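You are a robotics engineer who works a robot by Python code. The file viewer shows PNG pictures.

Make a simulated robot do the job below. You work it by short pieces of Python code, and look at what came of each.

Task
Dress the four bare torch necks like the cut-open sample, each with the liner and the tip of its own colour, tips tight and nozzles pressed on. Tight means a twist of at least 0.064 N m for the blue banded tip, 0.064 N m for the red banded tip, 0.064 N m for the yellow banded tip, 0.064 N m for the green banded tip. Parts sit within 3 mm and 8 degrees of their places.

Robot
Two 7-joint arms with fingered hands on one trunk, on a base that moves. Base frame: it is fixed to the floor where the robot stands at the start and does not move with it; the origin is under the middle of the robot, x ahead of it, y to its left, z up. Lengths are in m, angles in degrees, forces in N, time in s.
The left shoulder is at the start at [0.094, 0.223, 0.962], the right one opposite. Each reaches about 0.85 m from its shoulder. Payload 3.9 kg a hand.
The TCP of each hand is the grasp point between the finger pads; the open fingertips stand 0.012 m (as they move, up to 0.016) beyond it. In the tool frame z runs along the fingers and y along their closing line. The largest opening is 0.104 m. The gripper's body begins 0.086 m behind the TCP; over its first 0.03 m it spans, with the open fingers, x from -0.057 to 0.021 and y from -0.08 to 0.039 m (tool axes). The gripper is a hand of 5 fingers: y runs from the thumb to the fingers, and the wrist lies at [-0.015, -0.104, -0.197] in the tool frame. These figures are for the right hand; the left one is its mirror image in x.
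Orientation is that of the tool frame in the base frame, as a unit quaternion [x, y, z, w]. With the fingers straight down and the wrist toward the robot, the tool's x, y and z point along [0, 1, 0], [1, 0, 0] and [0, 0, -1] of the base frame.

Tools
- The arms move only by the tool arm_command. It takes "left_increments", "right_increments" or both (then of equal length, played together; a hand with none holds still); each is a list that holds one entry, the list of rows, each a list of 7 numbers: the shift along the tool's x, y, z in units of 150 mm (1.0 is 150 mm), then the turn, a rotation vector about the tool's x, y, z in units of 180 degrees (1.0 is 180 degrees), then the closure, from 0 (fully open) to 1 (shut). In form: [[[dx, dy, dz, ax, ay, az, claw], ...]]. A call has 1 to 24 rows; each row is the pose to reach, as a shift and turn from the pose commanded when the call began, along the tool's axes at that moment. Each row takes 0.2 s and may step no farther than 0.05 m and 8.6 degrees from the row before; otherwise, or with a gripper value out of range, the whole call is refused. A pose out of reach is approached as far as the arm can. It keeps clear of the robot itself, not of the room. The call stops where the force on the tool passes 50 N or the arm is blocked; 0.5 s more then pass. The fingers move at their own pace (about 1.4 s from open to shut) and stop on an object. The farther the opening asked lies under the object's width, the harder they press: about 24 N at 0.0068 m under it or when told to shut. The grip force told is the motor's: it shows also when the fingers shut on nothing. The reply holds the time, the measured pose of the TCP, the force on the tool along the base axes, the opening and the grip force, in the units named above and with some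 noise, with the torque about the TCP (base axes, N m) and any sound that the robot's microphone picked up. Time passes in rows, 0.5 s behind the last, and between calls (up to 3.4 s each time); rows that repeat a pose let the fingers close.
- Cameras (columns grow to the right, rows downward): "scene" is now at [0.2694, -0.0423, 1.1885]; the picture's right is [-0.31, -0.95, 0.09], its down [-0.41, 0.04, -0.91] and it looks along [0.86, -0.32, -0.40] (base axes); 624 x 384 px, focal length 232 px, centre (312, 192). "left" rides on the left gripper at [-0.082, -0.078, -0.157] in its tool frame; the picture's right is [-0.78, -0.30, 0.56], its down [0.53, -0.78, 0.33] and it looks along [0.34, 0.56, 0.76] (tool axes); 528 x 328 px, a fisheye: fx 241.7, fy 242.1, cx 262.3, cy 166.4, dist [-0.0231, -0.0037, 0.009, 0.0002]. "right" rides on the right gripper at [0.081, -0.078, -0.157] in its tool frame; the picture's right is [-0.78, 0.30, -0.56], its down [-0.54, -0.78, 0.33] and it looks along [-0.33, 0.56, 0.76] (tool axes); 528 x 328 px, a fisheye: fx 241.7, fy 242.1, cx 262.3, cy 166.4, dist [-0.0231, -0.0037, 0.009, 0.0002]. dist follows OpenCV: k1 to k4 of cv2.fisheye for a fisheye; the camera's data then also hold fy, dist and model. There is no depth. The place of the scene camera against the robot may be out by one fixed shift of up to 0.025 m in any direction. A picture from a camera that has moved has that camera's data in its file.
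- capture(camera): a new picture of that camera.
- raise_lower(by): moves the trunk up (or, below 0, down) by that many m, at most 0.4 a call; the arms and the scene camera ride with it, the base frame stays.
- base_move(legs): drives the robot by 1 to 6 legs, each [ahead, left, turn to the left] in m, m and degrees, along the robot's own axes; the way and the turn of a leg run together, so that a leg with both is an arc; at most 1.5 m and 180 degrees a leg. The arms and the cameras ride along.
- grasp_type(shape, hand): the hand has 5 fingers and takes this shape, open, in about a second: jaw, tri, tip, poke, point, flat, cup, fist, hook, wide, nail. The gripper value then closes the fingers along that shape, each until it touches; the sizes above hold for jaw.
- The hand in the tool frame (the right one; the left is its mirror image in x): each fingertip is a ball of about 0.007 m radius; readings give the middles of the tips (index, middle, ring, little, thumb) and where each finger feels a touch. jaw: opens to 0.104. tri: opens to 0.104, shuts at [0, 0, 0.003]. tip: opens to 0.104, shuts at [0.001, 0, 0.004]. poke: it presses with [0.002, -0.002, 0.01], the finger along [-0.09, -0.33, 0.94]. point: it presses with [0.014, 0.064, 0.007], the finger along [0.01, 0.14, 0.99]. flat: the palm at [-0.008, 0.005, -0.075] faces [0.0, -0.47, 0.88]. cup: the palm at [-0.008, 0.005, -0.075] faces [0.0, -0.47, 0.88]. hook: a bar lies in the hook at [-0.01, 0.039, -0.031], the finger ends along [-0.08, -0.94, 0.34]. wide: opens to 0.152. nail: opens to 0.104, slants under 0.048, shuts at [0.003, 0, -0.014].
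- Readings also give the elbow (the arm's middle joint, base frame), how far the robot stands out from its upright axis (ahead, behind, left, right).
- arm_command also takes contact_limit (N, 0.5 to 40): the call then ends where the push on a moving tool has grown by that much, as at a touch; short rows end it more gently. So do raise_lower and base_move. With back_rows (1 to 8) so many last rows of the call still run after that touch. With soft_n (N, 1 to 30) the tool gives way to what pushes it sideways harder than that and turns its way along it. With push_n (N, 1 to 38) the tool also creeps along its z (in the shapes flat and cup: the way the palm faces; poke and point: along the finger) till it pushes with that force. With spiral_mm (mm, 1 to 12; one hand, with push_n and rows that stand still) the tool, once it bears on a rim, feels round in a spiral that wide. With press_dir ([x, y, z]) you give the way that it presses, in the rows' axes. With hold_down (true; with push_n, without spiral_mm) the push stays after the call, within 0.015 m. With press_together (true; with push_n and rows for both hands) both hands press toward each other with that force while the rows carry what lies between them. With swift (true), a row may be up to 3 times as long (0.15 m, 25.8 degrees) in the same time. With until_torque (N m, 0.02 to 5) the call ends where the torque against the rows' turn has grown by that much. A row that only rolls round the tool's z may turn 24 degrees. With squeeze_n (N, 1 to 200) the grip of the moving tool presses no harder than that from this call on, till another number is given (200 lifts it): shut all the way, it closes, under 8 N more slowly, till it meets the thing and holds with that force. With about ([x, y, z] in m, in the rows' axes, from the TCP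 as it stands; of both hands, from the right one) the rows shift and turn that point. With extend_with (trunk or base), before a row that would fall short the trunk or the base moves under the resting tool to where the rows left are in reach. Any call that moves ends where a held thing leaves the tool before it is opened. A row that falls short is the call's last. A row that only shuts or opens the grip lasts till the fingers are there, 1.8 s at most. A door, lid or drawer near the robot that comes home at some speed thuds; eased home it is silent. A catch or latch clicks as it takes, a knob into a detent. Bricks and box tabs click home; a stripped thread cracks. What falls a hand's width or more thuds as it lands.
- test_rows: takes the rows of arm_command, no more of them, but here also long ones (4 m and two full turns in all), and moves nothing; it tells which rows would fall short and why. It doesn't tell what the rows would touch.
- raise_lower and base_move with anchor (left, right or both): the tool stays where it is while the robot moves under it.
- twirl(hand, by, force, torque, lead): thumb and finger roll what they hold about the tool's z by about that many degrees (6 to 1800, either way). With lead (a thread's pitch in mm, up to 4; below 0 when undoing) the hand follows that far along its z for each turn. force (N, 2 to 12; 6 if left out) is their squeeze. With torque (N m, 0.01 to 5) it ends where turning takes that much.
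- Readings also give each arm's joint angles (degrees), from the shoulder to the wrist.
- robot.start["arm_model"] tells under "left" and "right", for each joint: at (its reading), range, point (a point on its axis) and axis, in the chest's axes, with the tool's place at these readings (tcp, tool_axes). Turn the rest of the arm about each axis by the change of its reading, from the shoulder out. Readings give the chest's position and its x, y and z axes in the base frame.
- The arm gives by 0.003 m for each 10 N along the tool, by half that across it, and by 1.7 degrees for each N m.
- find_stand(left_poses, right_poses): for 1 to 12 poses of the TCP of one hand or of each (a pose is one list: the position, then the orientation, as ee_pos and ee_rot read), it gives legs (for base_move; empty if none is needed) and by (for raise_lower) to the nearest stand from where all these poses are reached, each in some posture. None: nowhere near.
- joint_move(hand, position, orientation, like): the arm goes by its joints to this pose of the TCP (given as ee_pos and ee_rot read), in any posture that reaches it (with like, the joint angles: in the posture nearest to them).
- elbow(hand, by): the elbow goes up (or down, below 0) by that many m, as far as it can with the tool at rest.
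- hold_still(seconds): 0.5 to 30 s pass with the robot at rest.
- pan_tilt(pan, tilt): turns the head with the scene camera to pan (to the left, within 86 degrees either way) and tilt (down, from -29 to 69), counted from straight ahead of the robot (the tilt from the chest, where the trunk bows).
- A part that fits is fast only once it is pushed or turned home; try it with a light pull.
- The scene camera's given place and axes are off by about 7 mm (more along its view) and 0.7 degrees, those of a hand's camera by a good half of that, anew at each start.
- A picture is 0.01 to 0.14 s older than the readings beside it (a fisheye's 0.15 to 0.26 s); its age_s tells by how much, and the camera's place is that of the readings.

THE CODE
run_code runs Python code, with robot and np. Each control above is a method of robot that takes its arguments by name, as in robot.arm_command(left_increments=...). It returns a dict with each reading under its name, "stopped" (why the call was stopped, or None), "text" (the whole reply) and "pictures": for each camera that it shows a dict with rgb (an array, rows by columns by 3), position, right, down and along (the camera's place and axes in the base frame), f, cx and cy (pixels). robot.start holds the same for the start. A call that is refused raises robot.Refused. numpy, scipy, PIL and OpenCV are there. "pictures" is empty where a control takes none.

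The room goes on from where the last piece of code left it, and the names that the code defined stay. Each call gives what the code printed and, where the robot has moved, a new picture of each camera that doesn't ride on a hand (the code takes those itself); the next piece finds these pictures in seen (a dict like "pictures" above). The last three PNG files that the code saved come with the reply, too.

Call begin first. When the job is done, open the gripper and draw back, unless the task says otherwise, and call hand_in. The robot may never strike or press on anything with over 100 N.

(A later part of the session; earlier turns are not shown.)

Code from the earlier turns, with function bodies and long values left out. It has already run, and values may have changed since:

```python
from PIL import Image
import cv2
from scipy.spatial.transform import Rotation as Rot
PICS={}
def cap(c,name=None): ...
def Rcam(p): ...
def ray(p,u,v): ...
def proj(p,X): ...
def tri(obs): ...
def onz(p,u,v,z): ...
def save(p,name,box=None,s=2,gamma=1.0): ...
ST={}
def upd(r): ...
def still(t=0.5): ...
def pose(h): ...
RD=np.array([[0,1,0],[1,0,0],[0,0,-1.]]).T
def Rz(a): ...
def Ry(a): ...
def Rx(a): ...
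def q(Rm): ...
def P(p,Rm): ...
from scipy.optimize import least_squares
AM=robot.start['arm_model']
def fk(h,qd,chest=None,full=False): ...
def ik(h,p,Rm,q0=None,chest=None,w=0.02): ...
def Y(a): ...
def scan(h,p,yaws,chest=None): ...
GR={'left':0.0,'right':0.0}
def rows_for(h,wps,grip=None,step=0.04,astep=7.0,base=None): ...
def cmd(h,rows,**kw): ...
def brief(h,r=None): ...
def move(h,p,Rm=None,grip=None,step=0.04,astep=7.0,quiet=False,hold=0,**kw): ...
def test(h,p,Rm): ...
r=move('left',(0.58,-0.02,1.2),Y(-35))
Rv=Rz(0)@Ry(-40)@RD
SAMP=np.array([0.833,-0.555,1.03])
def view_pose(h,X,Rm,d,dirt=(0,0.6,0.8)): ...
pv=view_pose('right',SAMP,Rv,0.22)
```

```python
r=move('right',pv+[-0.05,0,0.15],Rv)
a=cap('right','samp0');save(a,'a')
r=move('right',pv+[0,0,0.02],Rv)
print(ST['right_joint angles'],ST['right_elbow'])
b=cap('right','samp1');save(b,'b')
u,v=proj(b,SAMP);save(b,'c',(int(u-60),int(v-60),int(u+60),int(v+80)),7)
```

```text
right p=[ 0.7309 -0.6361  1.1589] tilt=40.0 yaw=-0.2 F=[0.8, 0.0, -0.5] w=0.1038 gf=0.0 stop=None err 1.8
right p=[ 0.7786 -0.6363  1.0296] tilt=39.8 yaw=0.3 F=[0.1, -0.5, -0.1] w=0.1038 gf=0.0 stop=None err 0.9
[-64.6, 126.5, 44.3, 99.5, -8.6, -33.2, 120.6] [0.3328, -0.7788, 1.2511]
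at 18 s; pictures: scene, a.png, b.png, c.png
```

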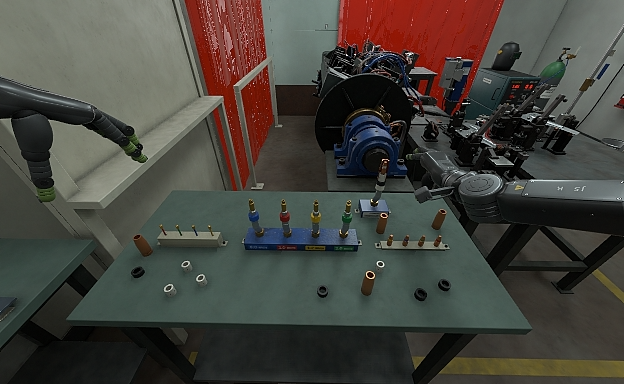

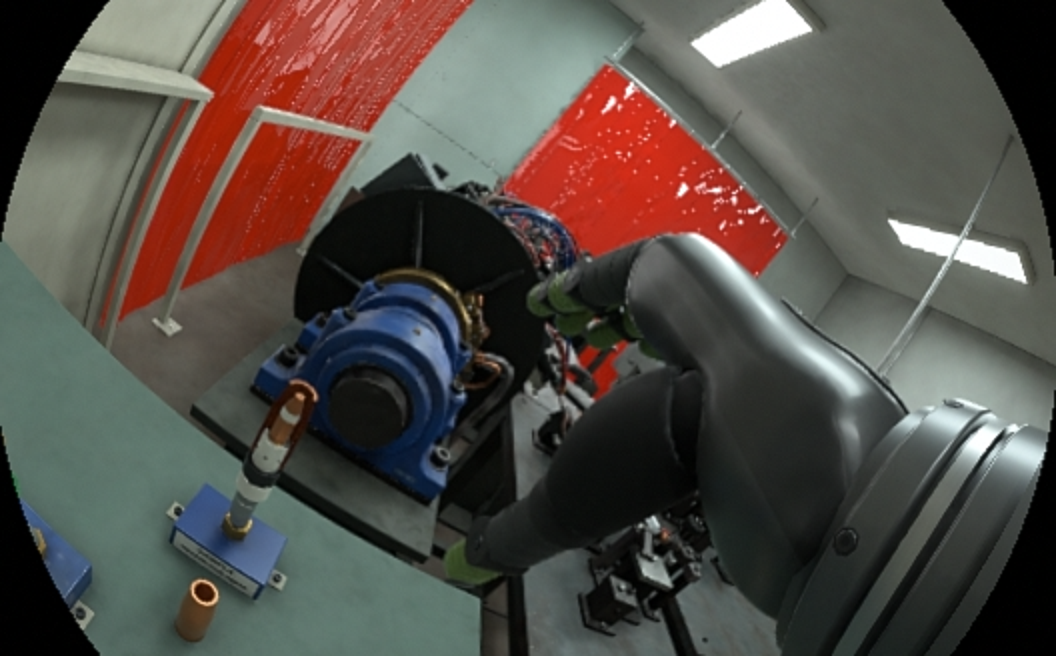

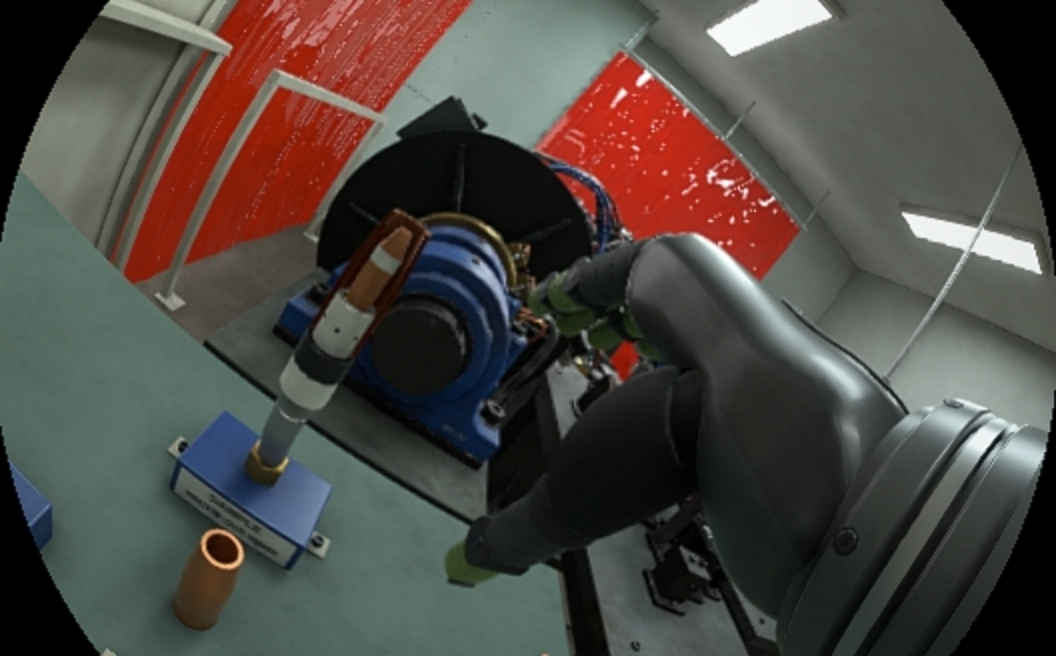

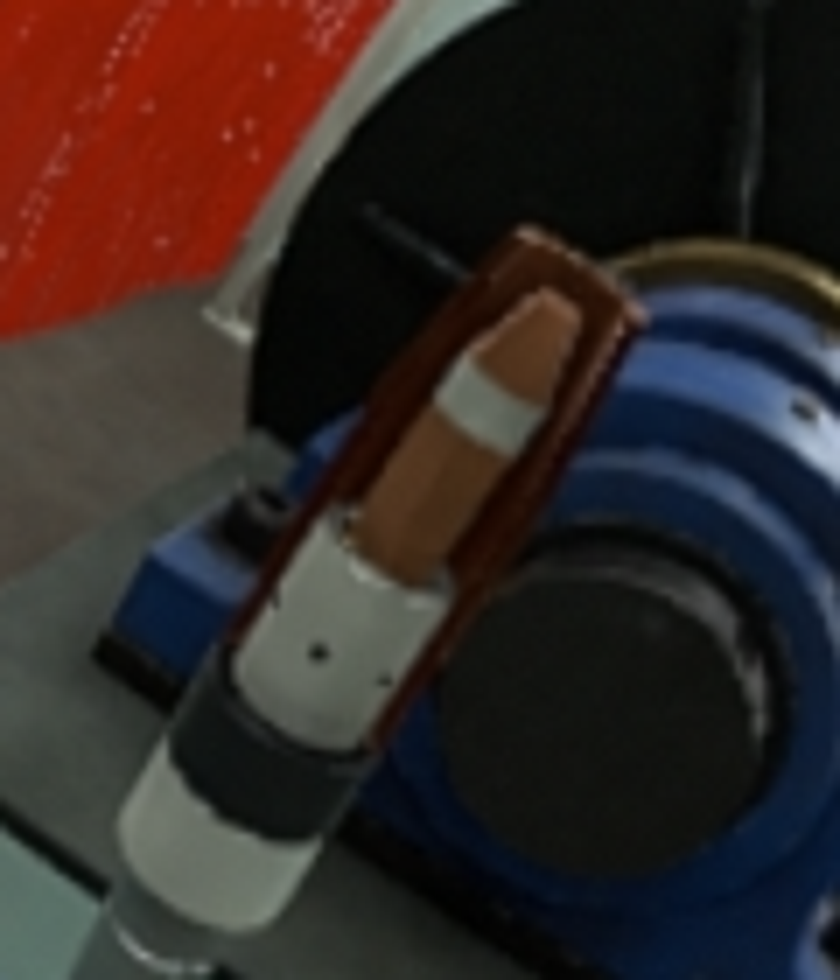

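```python
def capn(c,n=4,name=None):
    ps=[cap(c) for i in range(n)]
    p=dict(ps[-1]); p['rgb']=np.mean([x['rgb'].astype(float) for x in ps],0).round().astype(np.uint8)
    for k in('position','right','down','along'): p[k]=np.mean([x[k] for x in ps],0)
    if c!='scene': p['tool']=pose(c)
    if name: PICS[name]=p
    return p
def rect(p,X,w=0.06,h=0.1,res=0.0001,vertical=True,gamma=0.8,grid=0.01,name=None,up=(0,0,1)):
    """picture resampled on a plane through X facing the camera (vertical plane if vertical)"""
    X=np.array(X,float); d=X-p['position']; d/=np.linalg.norm(d)
    up=np.array(up,float)
    if vertical=='top':
        ex=np.array([0,-1.,0]);ez=np.array([1.,0,0])
    else:
        ex=np.cross(d,up);ex/=np.linalg.norm(ex)
        ez=up if vertical else np.cross(ex,d)
    W,H=int(round(w/res)),int(round(h/res))
    a,b=np.meshgrid((np.arange(W)-W/2)*res,(H/2-np.arange(H))*res)
    uv=proj(p,X+a[...,None]*ex+b[...,None]*ez).astype(np.float32)
    im=cv2.remap(p['rgb'],uv[...,0],uv[...,1],cv2.INTER_CUBIC)
    im=(255*(im/255.)**gamma).astype(np.uint8)
    if grid:
        for k in range(-50,51):
            x=int(round(W/2+k*grid/res)); y=int(round(H/2-k*grid/res))
            if 0<=x<W: cv2.line(im,(x,0),(x,10 if k else 25),(255,255,0),1);cv2.line(im,(x,H-(10 if k else 25)),(x,H),(255,255,0),1)
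            if 0<=y<H: cv2.line(im,(0,y),(10 if k else 25,y),(255,255,0),1);cv2.line(im,(W-(10 if k else 25),y),(W,y),(255,255,0),1)
    if name: Image.fromarray(im).save(name+'.png')
    return im
def put(name,ims,axis=1):
    if axis==1:
        H=max(i.shape[0] for i in ims); ims=[np.pad(i,((0,H-i.shape[0]),(0,4),(0,0))) for i in ims]
    else:
        W=max(i.shape[1] for i in ims); ims=[np.pad(i,((0,4),(0,W-i.shape[1]),(0,0))) for i in ims]
    out=np.concatenate(ims,axis)
    if name: Image.fromarray(out).save(name+'.png')
    return out
print(tri([(a,302/2,386/2),(b,410/2,218/2)]),tri([(a,237/2,524/2),(b,267/2,464/2)]))
r=move('right',pv+[0.055,0,0.0],Rv)
c=capn('right',6,'samp2');save(c,'a')
```

```text
(array([ 0.8187, -0.5577,  1.0619]), [0.8, 0.8]) (array([ 0.8368, -0.5626,  0.8889]), [0.9, 0.9])
right p=[ 0.8349 -0.6348  1.0107] tilt=40.2 yaw=-0.2 F=[0.5, 0.4, -0.6] w=0.1038 gf=0.0 stop=None err 1.5
at 19 s; pictures: scene, a.png
```

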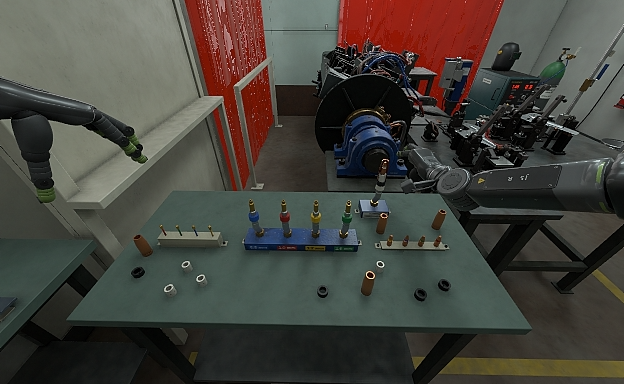

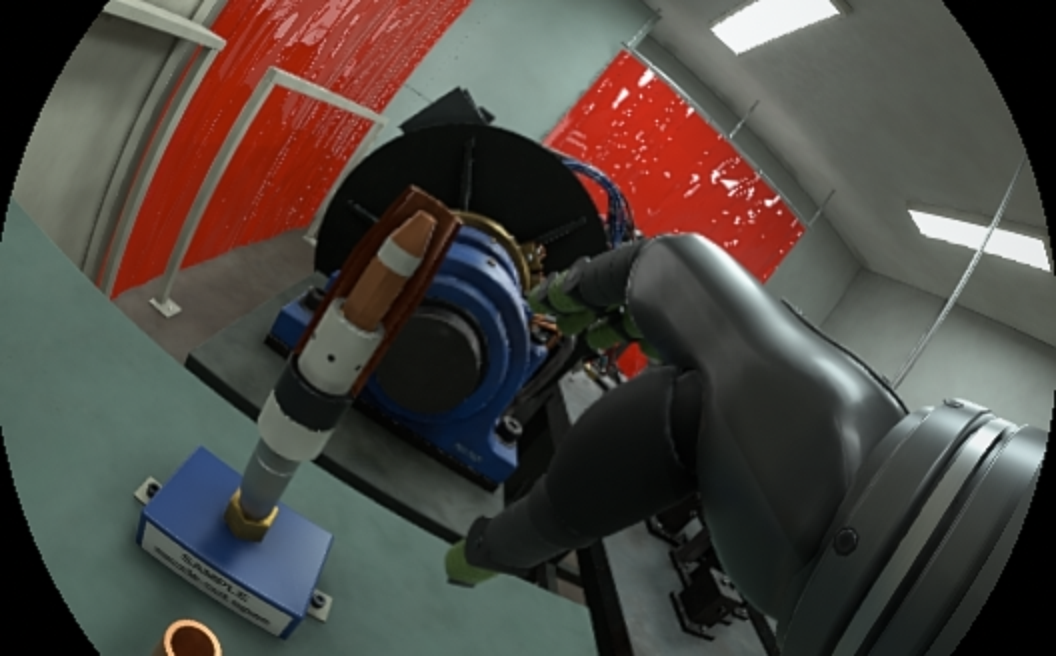

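```python
X,e=tri([(a,296/2,397/2),(b,403/2,229/2),(c,426/2,214/2)]);print(X,e)
Xs=np.array([X[0],X[1],1.02])
put('a',[rect(c,Xs,0.05,0.11,0.00012,gamma=0.6),rect(b,Xs,0.05,0.11,0.00012,gamma=0.6),rect(a,Xs,0.05,0.11,0.00012,gamma=0.6)])
rect(c,(0.81,-0.56,0.88),0.1,0.05,0.00012,name='b');
```

```text
[ 0.8092 -0.5583  1.059 ] [1.3, 0.8, 1.0]
at 19 s; pictures: a.png, b.png
```

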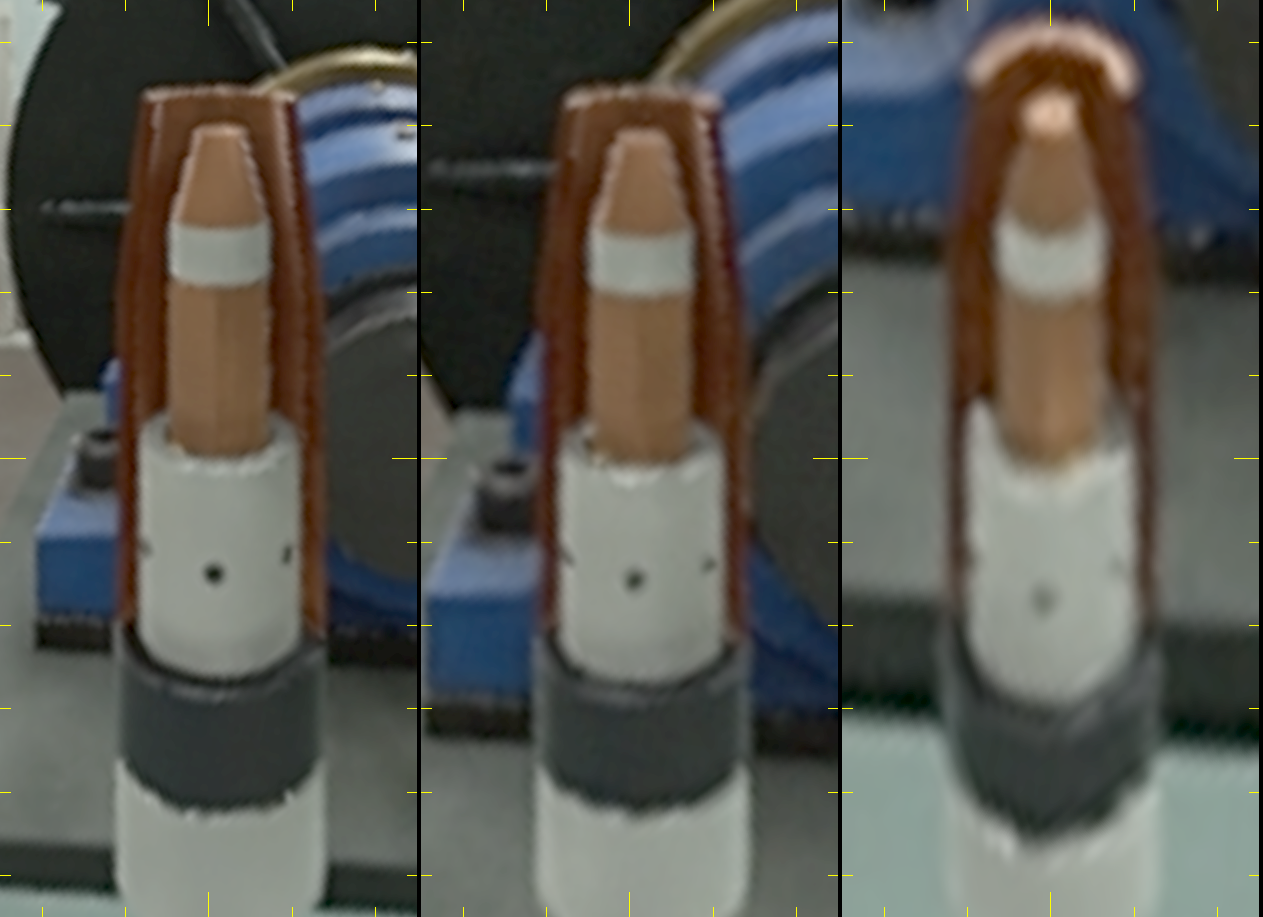

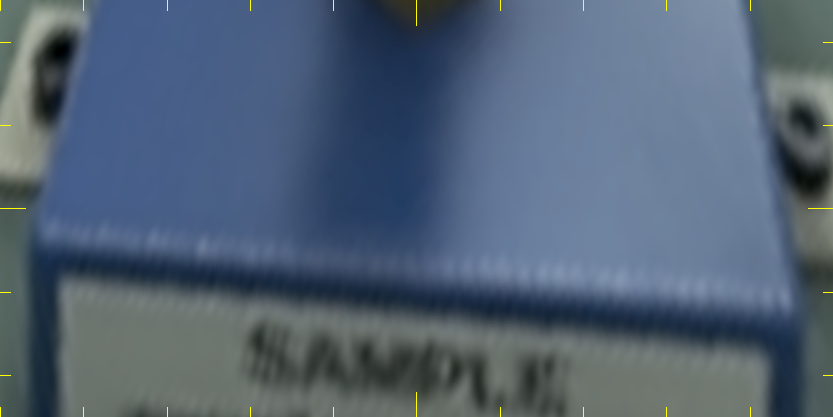

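```python
r=move('right',(0.72,-0.64,1.12),Rv)
r=move('right',(0.62,-0.6,1.25),Rz(10)@Ry(-15)@RD)
x,e,a_,m=ik('right',np.array((0.6,-0.55,1.22)),Y(30),[98,25,-81,90,76,-69,32]);print(x,e,m)
try:
    r=upd(robot.joint_move(hand='right',position=[0.6,-0.55,1.22],orientation=q(Y(30)),like=x.tolist()));print(r['text'])
except robot.Refused as ex: print(ex)
```

```text
right p=[ 0.7209 -0.6419  1.1194] tilt=40.1 yaw=0.1 F=[0.1, 0.5, -0.1] w=0.1038 gf=0.0 stop=None err 2.2
right p=[ 0.6189 -0.5997  1.2502] tilt=14.9 yaw=9.9 F=[0.4, 0.0, 1.0] w=0.1039 gf=0.0 stop=None err 1.2
[115.1661  56.6666 -76.9034  99.1943 102.0052 -83.0026  11.8925] 0.00320832711370056 31.99742112863605
time: 27.6
left_ee_pos: [0.5812, -0.0168, 1.2007]
left_ee_rot: [0.887, 0.462, 0.001, 0.001]
left_ft_force: [-0.6, 0.0, 0.6]
left_wrist_torque: [0.01, -0.02, 0.03]
left_width: 0.1036
left_finger_force: 0.0
left_shape: jaw
left_fingertips: [[-0.0058, 0.0579, 0.0026], [0.0107, 0.0584, 0.0048], [0.0281, 0.0601, 0.0005], [0.0427, 0.0571, -0.0194], [0.0003, -0.0596, 0.0021]]
left_joint angles: [98.5, 73.7, -55.7, 114.1, 100.2, -90.0, 15.0]
left_elbow: [0.345, 0.2364, 1.2165]
right_ee_pos: [0.6005, -0.5504, 1.2186]
right_ee_rot: [0.5, 0.866, 0.0, -0.001]
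right_ft_force: [-0.5, -0.3, -0.5]
right_wrist_torque: [0.0, -0.03, 0.05]
right_width: 0.1039
right_finger_force: 0.0
right_shape: jaw
right_fingertips: [[0.0062, 0.0581, 0.0031], [-0.011, 0.0586, 0.004], [-0.0276, 0.059, -0.0008], [-0.0435, 0.0576, -0.019], [-0.0001, -0.0586, 0.0026]]
right_joint angles: [112.6, 57.1, -75.4, 100.5, 100.7, -82.6, 12.4]
right_elbow: [0.3125, -0.7863, 1.266]
trunk travel left (down, up): [-0.298, 0.093]
robot x, y, heading: [0.1692, -0.282, -5.9]
stands out: [0.539, 0.364, 0.606, 0.56]
chest position: [0.1472, -0.278, 1.1906]
chest axes: [[0.9945, -0.1012, -0.0283], [0.1012, 0.9949, -0.0004], [0.0282, -0.0024, 0.9996]]
head pan, tilt: [0.0, 35.1]
at 28 s; pictures: scene
```

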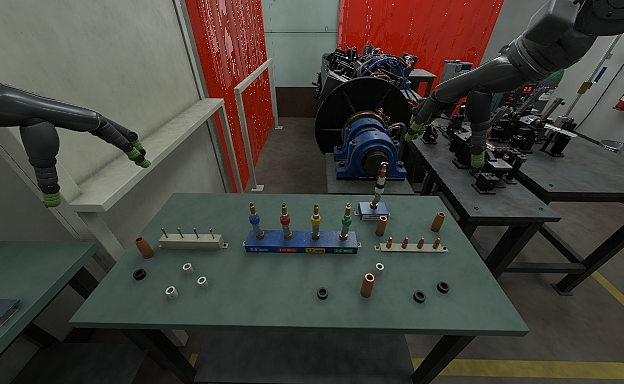

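```python
VR=[]
def survey(h,lst,store,n=3):
    for p,Rm in lst:
        t=test(h,p,Rm)
        if not t.startswith('every row'): print('skip',p,t[:150]); continue
        r=move(h,p,Rm,quiet=True)
        if r['stopped']: break
        r=still(0.5)
        pic=capn(h,n); store.append(pic)
        print(len(store)-1,brief(h),ST[h+'_joint angles'])
lst=[((0.66,-0.50,1.10),Y(30)),((0.68,-0.40,1.09),Y(0)),((0.68,-0.30,1.09),Y(30)),((0.66,-0.33,1.09),Y(70)),((0.62,-0.42,1.09),Y(95)),
     ((0.58,-0.42,1.0),Y(50))]
survey('right',lst,VR)
put('a',[put(None,[v['rgb'] for v in VR[i:i+2]]) for i in (0,2,4)],0);
```

```text
0 right p=[ 0.6586 -0.5012  1.1019] tilt=0.1 yaw=30.0 F=[-0.7, -0.3, -0.1] w=0.1039 gf=0.2 stop=None [100.1, 50.8, -81.9, 101.7, 87.9, -67.7, 17.3]
1 right p=[ 0.6806 -0.3968  1.0895] tilt=0.4 yaw=-0.2 F=[-0.5, -0.2, 0.0] w=0.1039 gf=0.0 stop=None [103.7, 30.5, -88.5, 101.5, 67.4, -80.1, 67.6]
2 right p=[ 0.682  -0.3008  1.0884] tilt=0.4 yaw=29.8 F=[-0.7, 0.0, -0.7] w=0.1039 gf=0.2 stop=None [99.9, 21.1, -84.6, 92.4, 75.9, -68.6, 39.2]
3 right p=[ 0.6587 -0.3308  1.0901] tilt=0.1 yaw=70.4 F=[0.8, 0.6, -0.4] w=0.1039 gf=0.0 stop=None [93.6, 26.7, -75.8, 86.7, 101.1, -69.2, -16.4]
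4 right p=[ 0.6187 -0.4212  1.0907] tilt=0.0 yaw=94.9 F=[-0.6, 0.0, 0.1] w=0.1039 gf=0.1 stop=None [88.4, 35.9, -69.2, 86.3, 114.5, -84.3, -48.0]
5 right p=[ 0.581  -0.4198  1.0008] tilt=0.3 yaw=50.0 F=[-0.4, 0.2, -0.1] w=0.1039 gf=0.0 stop=None [82.1, 50.3, -78.7, 117.7, 79.3, -59.8, 12.5]
at 41 s; pictures: scene, a.png
```

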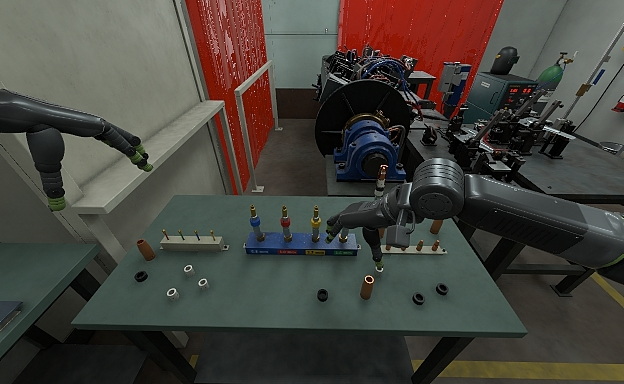

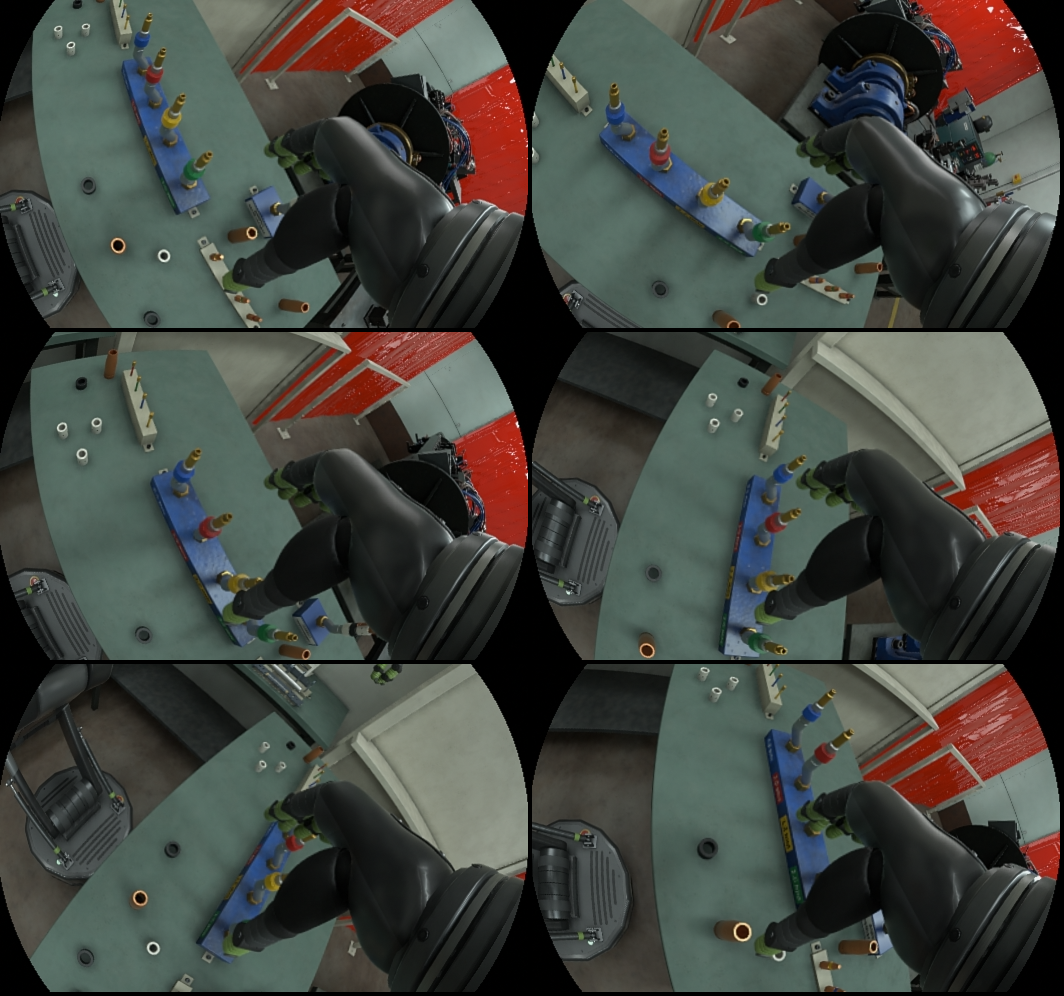

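```python
def YT(y,t): return Rz(y)@Ry(-t)@RD
r=move('right',(0.58,-0.42,1.1),Y(40),quiet=True)
lst=[((0.65,-0.42,1.07),YT(20,35)),((0.66,-0.29,1.07),YT(15,40)),((0.66,-0.50,1.05),YT(10,45)),((0.66,-0.52,1.10),YT(55,40)),((0.66,-0.60,1.10),YT(40,10)),((0.64,-0.68,1.0),YT(20,0))]
survey('right',lst,VR)
put('a',[put(None,[v['rgb'] for v in VR[i:i+2]]) for i in (6,8,10)],0);
```

```text
6 right p=[ 0.6489 -0.4208  1.0681] tilt=34.7 yaw=19.8 F=[-0.1, -0.1, -0.5] w=0.1039 gf=0.1 stop=None [72.2, 53.2, -73.2, 129.5, 21.3, -54.6, 65.3]
7 right p=[ 0.6617 -0.2893  1.0728] tilt=39.9 yaw=15.0 F=[0.4, -0.2, -0.1] w=0.1039 gf=0.1 stop=None [70.6, 25.3, -76.8, 122.9, 3.2, -76.7, 73.0]
right p=[ 0.6591 -0.5003  1.047 ] tilt=45.2 yaw=10.0 F=[-0.1, 0.4, -1.2] w=0.1039 gf=0.0 stop=None err 3.1
8 right p=[ 0.6592 -0.5001  1.0475] tilt=45.2 yaw=10.0 F=[-0.6, 0.3, 0.0] w=0.1039 gf=0.1 stop=None [59.5, 63.2, -71.7, 129.7, -6.4, -48.9, 82.2]
9 right p=[ 0.6611 -0.5211  1.1012] tilt=39.7 yaw=55.0 F=[-0.1, -0.1, -1.1] w=0.1039 gf=0.1 stop=None [129.5, 59.3, -142.9, 100.1, 25.4, 31.2, 71.0]
10 right p=[ 0.6598 -0.6001  1.1009] tilt=10.2 yaw=39.9 F=[0.4, 0.3, -0.9] w=0.1039 gf=0.1 stop=None [142.4, 53.8, -147.8, 95.6, -34.4, 34.4, 140.4]
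right p=[ 0.6386 -0.6801  0.9973] tilt=0.4 yaw=20.2 F=[0.0, -1.3, -0.3] w=0.1039 gf=0.1 stop=None err 3.0
11 right p=[ 0.6399 -0.679   0.9973] tilt=0.3 yaw=20.0 F=[-0.1, -0.8, -0.5] w=0.1039 gf=0.1 stop=None [40.4, 49.2, -13.0, 97.6, -116.2, 86.5, 172.7]
at 59 s; pictures: scene, a.png
```

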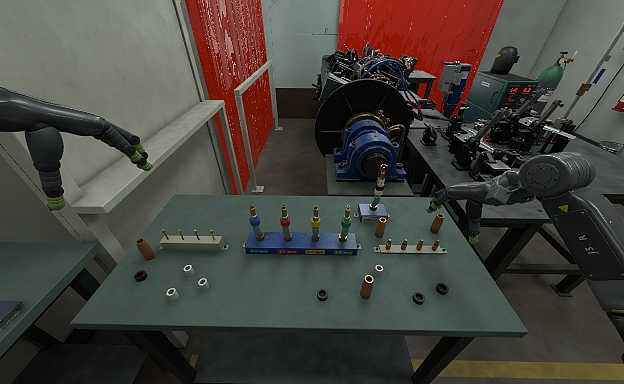

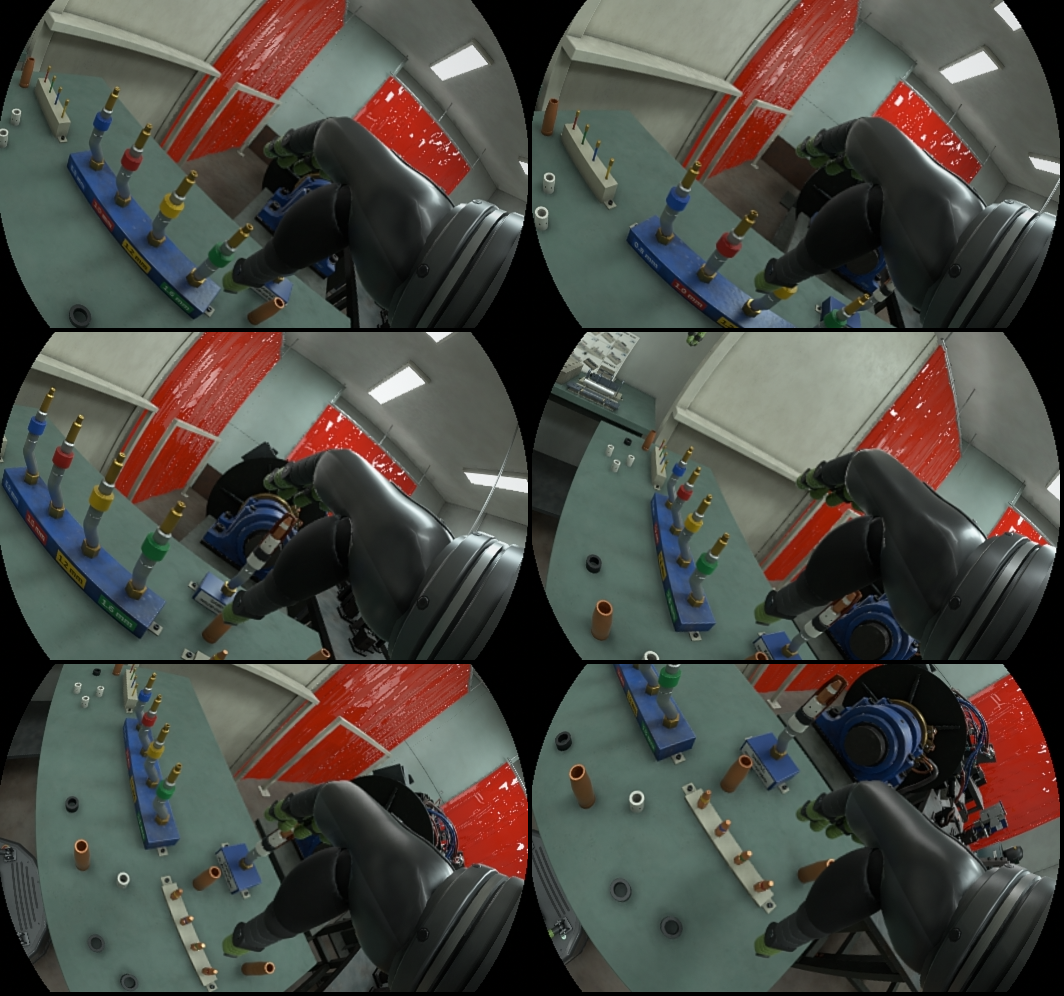

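```python
print(ST['right_elbow'],ST['chest position'])
r=move('right',(0.62,-0.66,1.2),Y(25)); print(ST['right_elbow'],ST['right_joint angles'])
def home(h,p,Rm):
    x,e,a_,m=ik(h,np.array(p),Rm,[98,45,-78,100,86,-69,20])
    r=upd(robot.joint_move(hand=h,position=list(map(float,p)),orientation=q(Rm),like=x.tolist()));print(brief(h),ST[h+'_joint angles'],ST[h+'_elbow'])
home('right',(0.6,-0.62,1.2),Y(30))
G,e=tri([(VR[8],181,503-332),(VR[6],248,225),(VR[9],727-532,537-332),(VR[0],210,153)]);print(G,e)
put('a',[rect(VR[i],G+[0,0,-0.04],0.04,0.11,0.00012,gamma=0.7) for i in (8,6,9,0)]);
```

```text
[0.2879, -0.7626, 1.0404] [0.146, -0.2763, 1.1969]
right p=[ 0.6234 -0.665   1.1727] tilt=0.3 yaw=24.5 F=[0.5, -0.4, -0.3] w=0.1039 gf=0.2 stop=None err 28.0
[0.38, -0.7328, 1.1093] [66.5, 39.4, -7.2, 93.0, -117.0, 115.2, 172.6]
right p=[ 0.6    -0.6217  1.2002] tilt=0.1 yaw=29.9 F=[0.2, 0.2, -0.1] w=0.1039 gf=0.0 stop=None [102.6, 64.1, -67.9, 97.8, 99.4, -84.1, 1.6] [0.2863, -0.8022, 1.2403]
[ 0.6953 -0.4289  1.0231] [1.8, 1.2, 2.9, 0.7]
at 66 s; pictures: scene, a.png
```

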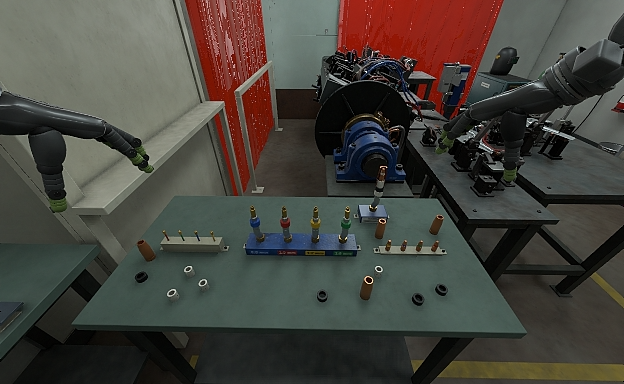

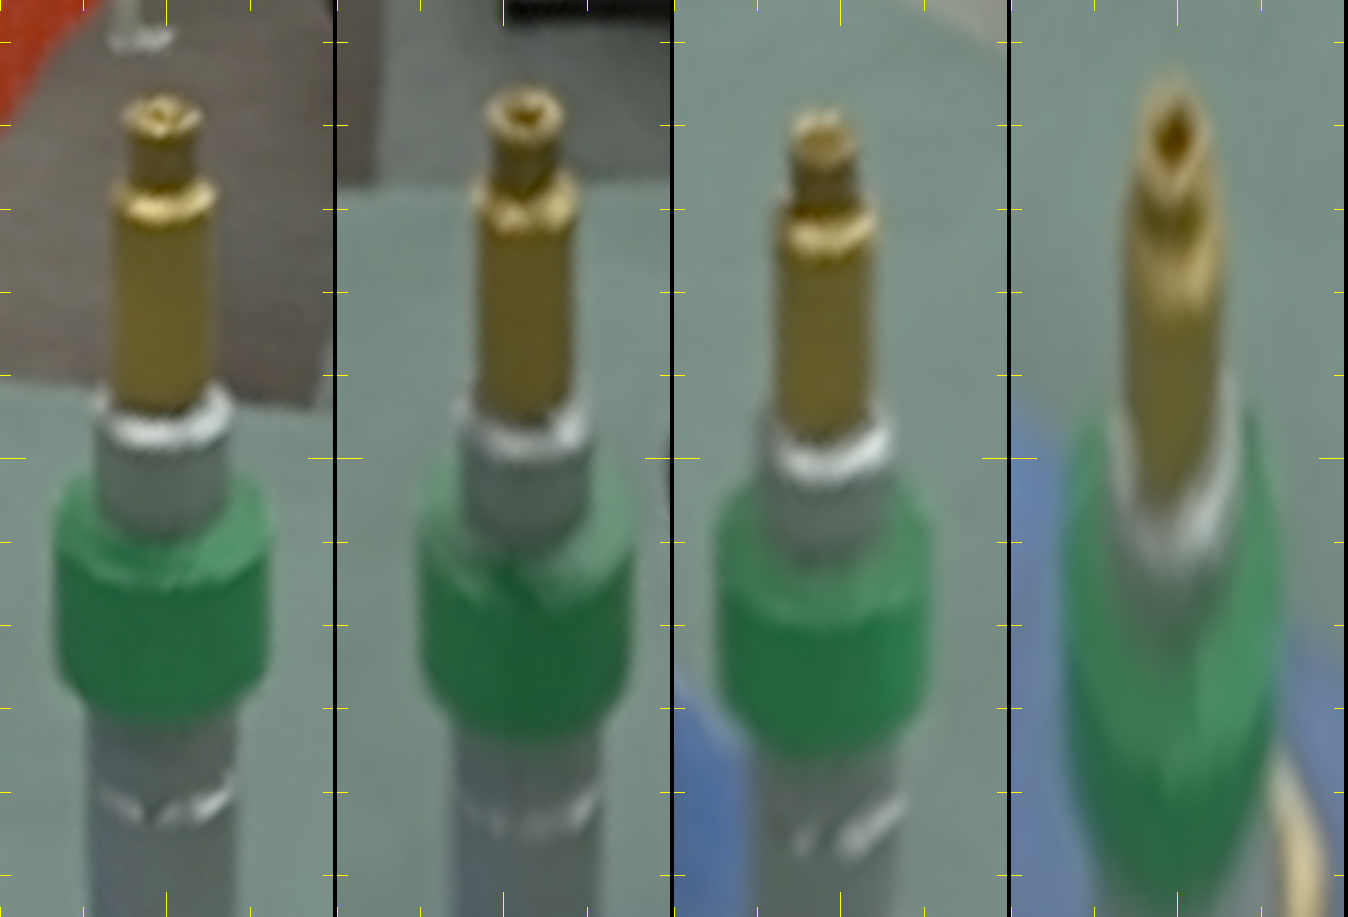

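```python
for v in VR[:4]:
    p,Rm=v['tool']; print(Rm.T@(v['position']-p), Rot.from_matrix(Rm.T@Rcam(v)).as_rotvec(degrees=True))
clicks={'w4':[(0,164,256),(11,105,134),(10,123,214),(4,153,284)],
'n2':[(0,118,245),(11,45,108),(10,82,182),(4,140,234)],
'b2':[(0,89,185),(11,31,74),(10,71,139),(4,172,185)],
'b3':[(0,151,318),(11,89,224),(10,96,278),(4,86,294)],
'b4':[(11,139,262),(10,128,317)],
'n3':[(0,251,233),(11,213,97),(10,214,208)],
'n4':[(0,303,307),(10,270,304)],
'Nb':[(0,148,16),(2,199,120),(1,83,86)],'Nr':[(0,163,50),(2,229,184),(1,131,131)],'Ny':[(0,183,95),(1,195,183),(6,195,172)],'Ng':[(0,210,153),(2,295,305),(1,254,226)],
'w1':[(2,62,96),(3,180,65),(0,58,29)],'w2':[(2,97,91),(3,205,81),(7,18,177)],'w3':[(2,82,122),(3,182,90),(7,10,212)],'b1':[(2,82,50),(3,211,49)],'n1':[(2,114,20),(7,22,102),(3,247,43)]}
F={}
for k,o in clicks.items():
    F[k],e=tri([(VR[i],u,v) for i,u,v in o]);print(k,F[k],e)
def visible(p,X,m=6):
    c=(np.array(X)-p['position'])@Rcam(p)
    if c[2]<=0: return False
    u,v=proj(p,X); H,W=p['rgb'].shape[:2]
    return m<u<W-m and m<v<H-m and (p['cam']=='scene' or np.hypot(u-262,v-166)<255)
def top(p,X,w=0.04,res=0.0004,gamma=0.8): return rect(p,X,w,w,res,'top',gamma,grid=0)
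rows=[]
for k in ['w4','n2','b2','b3','n3','Nb','Nr','Ny','Ng']:
    rows.append(put(None,[top(v,F[k]) if visible(v,F[k]) else np.zeros((100,100,3),np.uint8) for v in VR]))
put('a',rows,0);
```

```text
[ 0.0809 -0.0778 -0.1586] [-38.5778  38.5057 143.7302]
[ 0.0799 -0.0781 -0.1566] [-38.5073  38.5404 143.7342]
[ 0.0813 -0.0785 -0.1578] [-38.6827  38.6543 143.5759]
[ 0.0816 -0.0793 -0.157 ] [-38.7051  38.6999 143.6112]
w4 [ 0.6099 -0.5133  0.8806] [2.4, 0.6, 1.6, 3.1]
n2 [ 0.5559 -0.4637  0.9209] [2.8, 1.4, 0.7, 3.0]
b2 [ 0.5587 -0.3593  0.8702] [4.0, 1.2, 3.0, 3.5]
b3 [ 0.5318 -0.5855  0.8668] [3.5, 1.1, 1.3, 4.1]
b4 [ 0.5487 -0.6536  0.8716] [1.1, 1.1]
n3 [ 0.7436 -0.5578  0.9185] [1.0, 0.8, 1.5]
n4 [ 0.754  -0.7474  0.9061] [1.5, 1.5]
Nb [ 0.7149 -0.1924  1.029 ] [2.5, 0.7, 1.8]
Nr [ 0.7082 -0.2693  1.027 ] [0.3, 0.7, 0.9]
Ny [ 0.6988 -0.3506  1.0293] [1.2, 0.5, 0.8]
Ng [ 0.6917 -0.4289  1.0279] [1.0, 0.5, 0.9]
w1 [0.5897 0.0035 0.8784] [1.5, 2.9, 1.7]
w2 [ 0.6556 -0.0092  0.8714] [2.2, 3.4, 1.2]
w3 [ 0.6109 -0.0587  0.8728] [1.6, 2.1, 0.8]
b1 [0.6559 0.1275 0.8496] [2.6, 2.6]
n1 [0.7272 0.1347 0.9086] [1.3, 1.9, 2.3]
at 66 s; pictures: a.png
```

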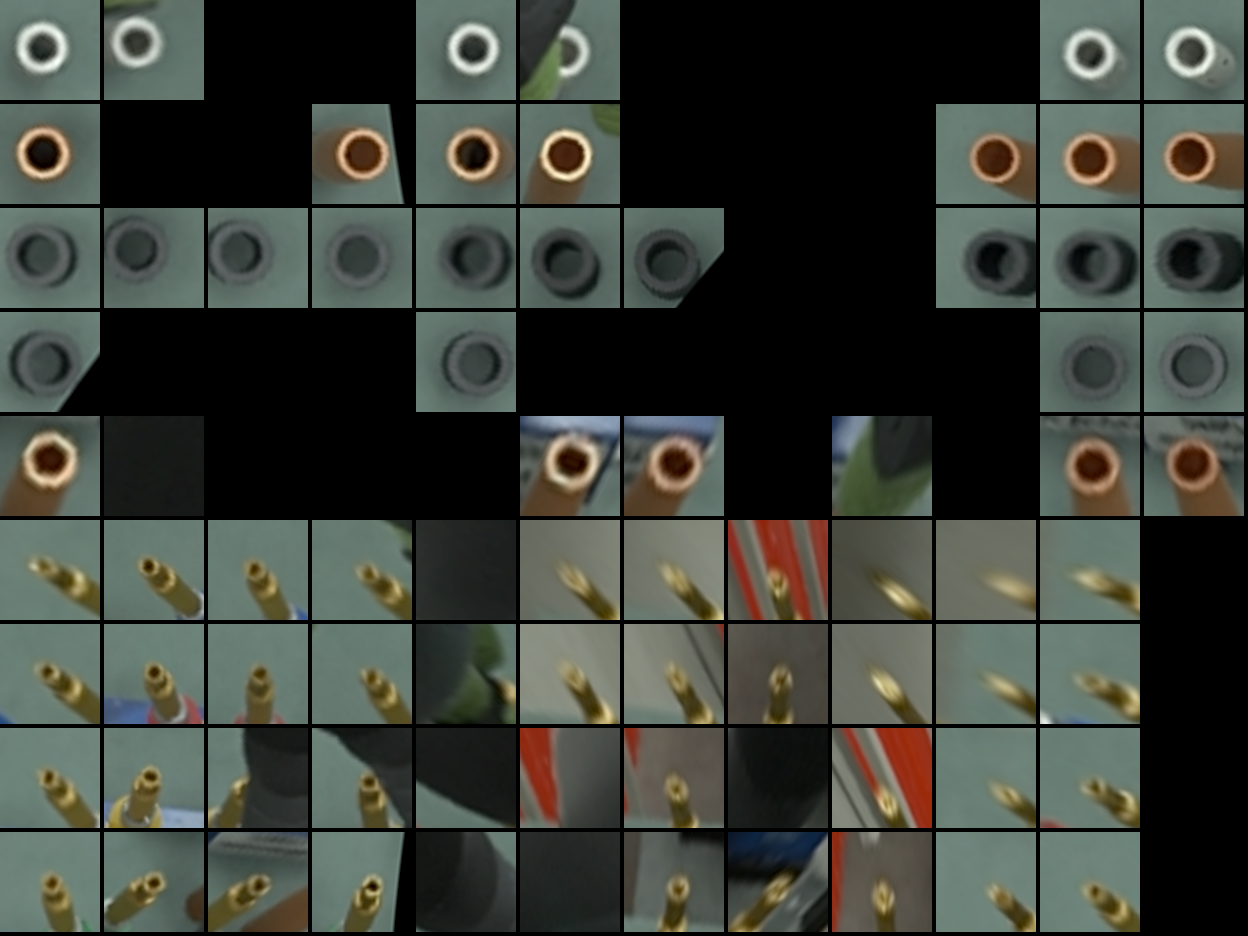

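```python
from scipy.ndimage import map_coordinates, gaussian_filter
from scipy.optimize import minimize
def ringfit(p,X,kind,w=0.044,res=0.0002,search=0.007):
    im=rect(p,X,w,w,res,'top',1.0,grid=0).astype(np.float32)
    g=im.mean(2) if kind!='n' and kind!='N' else im[...,0]
    N=im.shape[0]
    ri,ro={'w':(6.3,9.5),'n':(7.6,10.2),'N':(2.0,4.0),'b':(8.3,12.0)}[kind]
    T=int((ro+2.5)/1000/res); yy,xx=np.mgrid[-T:T+1,-T:T+1]; rr=np.hypot(xx,yy)*res*1000
    if kind=='b':
        gx=cv2.Sobel(g,cv2.CV_32F,1,0,ksize=5);gy=cv2.Sobel(g,cv2.CV_32F,0,1,ksize=5)
        g=np.sqrt(np.hypot(gx,gy))
        t=np.exp(-(rr-ri)**2/0.8)+np.exp(-(rr-ro)**2/0.8)
        mask=rr<ro+2.5
    else:
        t=gaussian_filter(((rr>ri)&(rr<ro)).astype(np.float32),0.0006/res)
        mask=rr<ro+(2.0 if kind!='N' else 1.0)
    t=(t-t[mask].mean())*mask
    t=t.astype(np.float32)
    sc=cv2.filter2D(g,-1,t)
    m=mask.astype(np.float32);n=m.sum()
    var=cv2.filter2D(g*g,-1,m)-cv2.filter2D(g,-1,m)**2/n
    ncc=sc/np.sqrt(np.maximum(var,1e-6)*(t*t).sum())
    Y_,X_=np.mgrid[:N,:N]; sc[np.hypot(X_-N/2,Y_-N/2)*res>search]=-1e9
    y,x=np.unravel_index(np.argmax(sc),sc.shape)
    Xw=np.array(X)+np.array([(N/2-y)*res,-(x-N/2)*res,0])
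    vis=im.astype(np.uint8).copy()
    for r_ in(ri,ro): cv2.circle(vis,(int(x),int(y)),int(r_/1000/res),(255,0,255),1)
    return Xw,float(ncc[y,x]),vis
def handmask(p,X):
    u,v=proj(p,X)
    if p['cam']=='left': u=524.6-u
    poly=np.array([(258,150),(285,122),(345,110),(400,150),(460,195),(528,205),(528,328),(385,328),(335,240),(265,292),(218,296),(218,268),(275,205),(310,182),(265,168)],np.float32)
    return cv2.pointPolygonTest(poly,(float(u),float(v)),True)>-8
def detect(V,keys,cams=None,thr=0.55,search=0.007):
    obs=[];ims=[]
    for k in keys:
        row=[]
        for i,v in enumerate(V):
            vv=cams[i] if cams else v
            d=F[k]-vv['position'];dist=np.linalg.norm(d);el=np.degrees(np.arcsin(-d[2]/dist))
            ok=visible(vv,F[k],10) and not handmask(vv,F[k]) and el>(42 if k[0] in 'Nb' else 25) and dist<(0.33 if k[0]=='N' else 0.55)
            if ok:
                Xw,s,vis=ringfit(vv,F[k],k[0],search=search)
                if s>(thr if k[0] not in 'bN' else 0.3):
                    obs.append((i,k,proj(vv,Xw),s)); vis=cv2.resize(vis,(100,100),interpolation=cv2.INTER_AREA)
                    cv2.putText(vis,'%s %d %.2f'%(k,i,s),(2,10),0,0.35,(255,255,0));row.append(vis)
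        if row: ims+=row
    while len(ims)%12: ims.append(np.zeros((100,100,3),np.uint8))
    put('a',[put(None,ims[i:i+12]) for i in range(0,len(ims),12)],0)
    return obs
F['n4'][2]=0.919;F['b1'][2]=0.868;F['n1'][2]=0.919
obsR=detect(VR,list(F))
print(len(obsR))
```

```text
47
at 66 s; pictures: a.png
```

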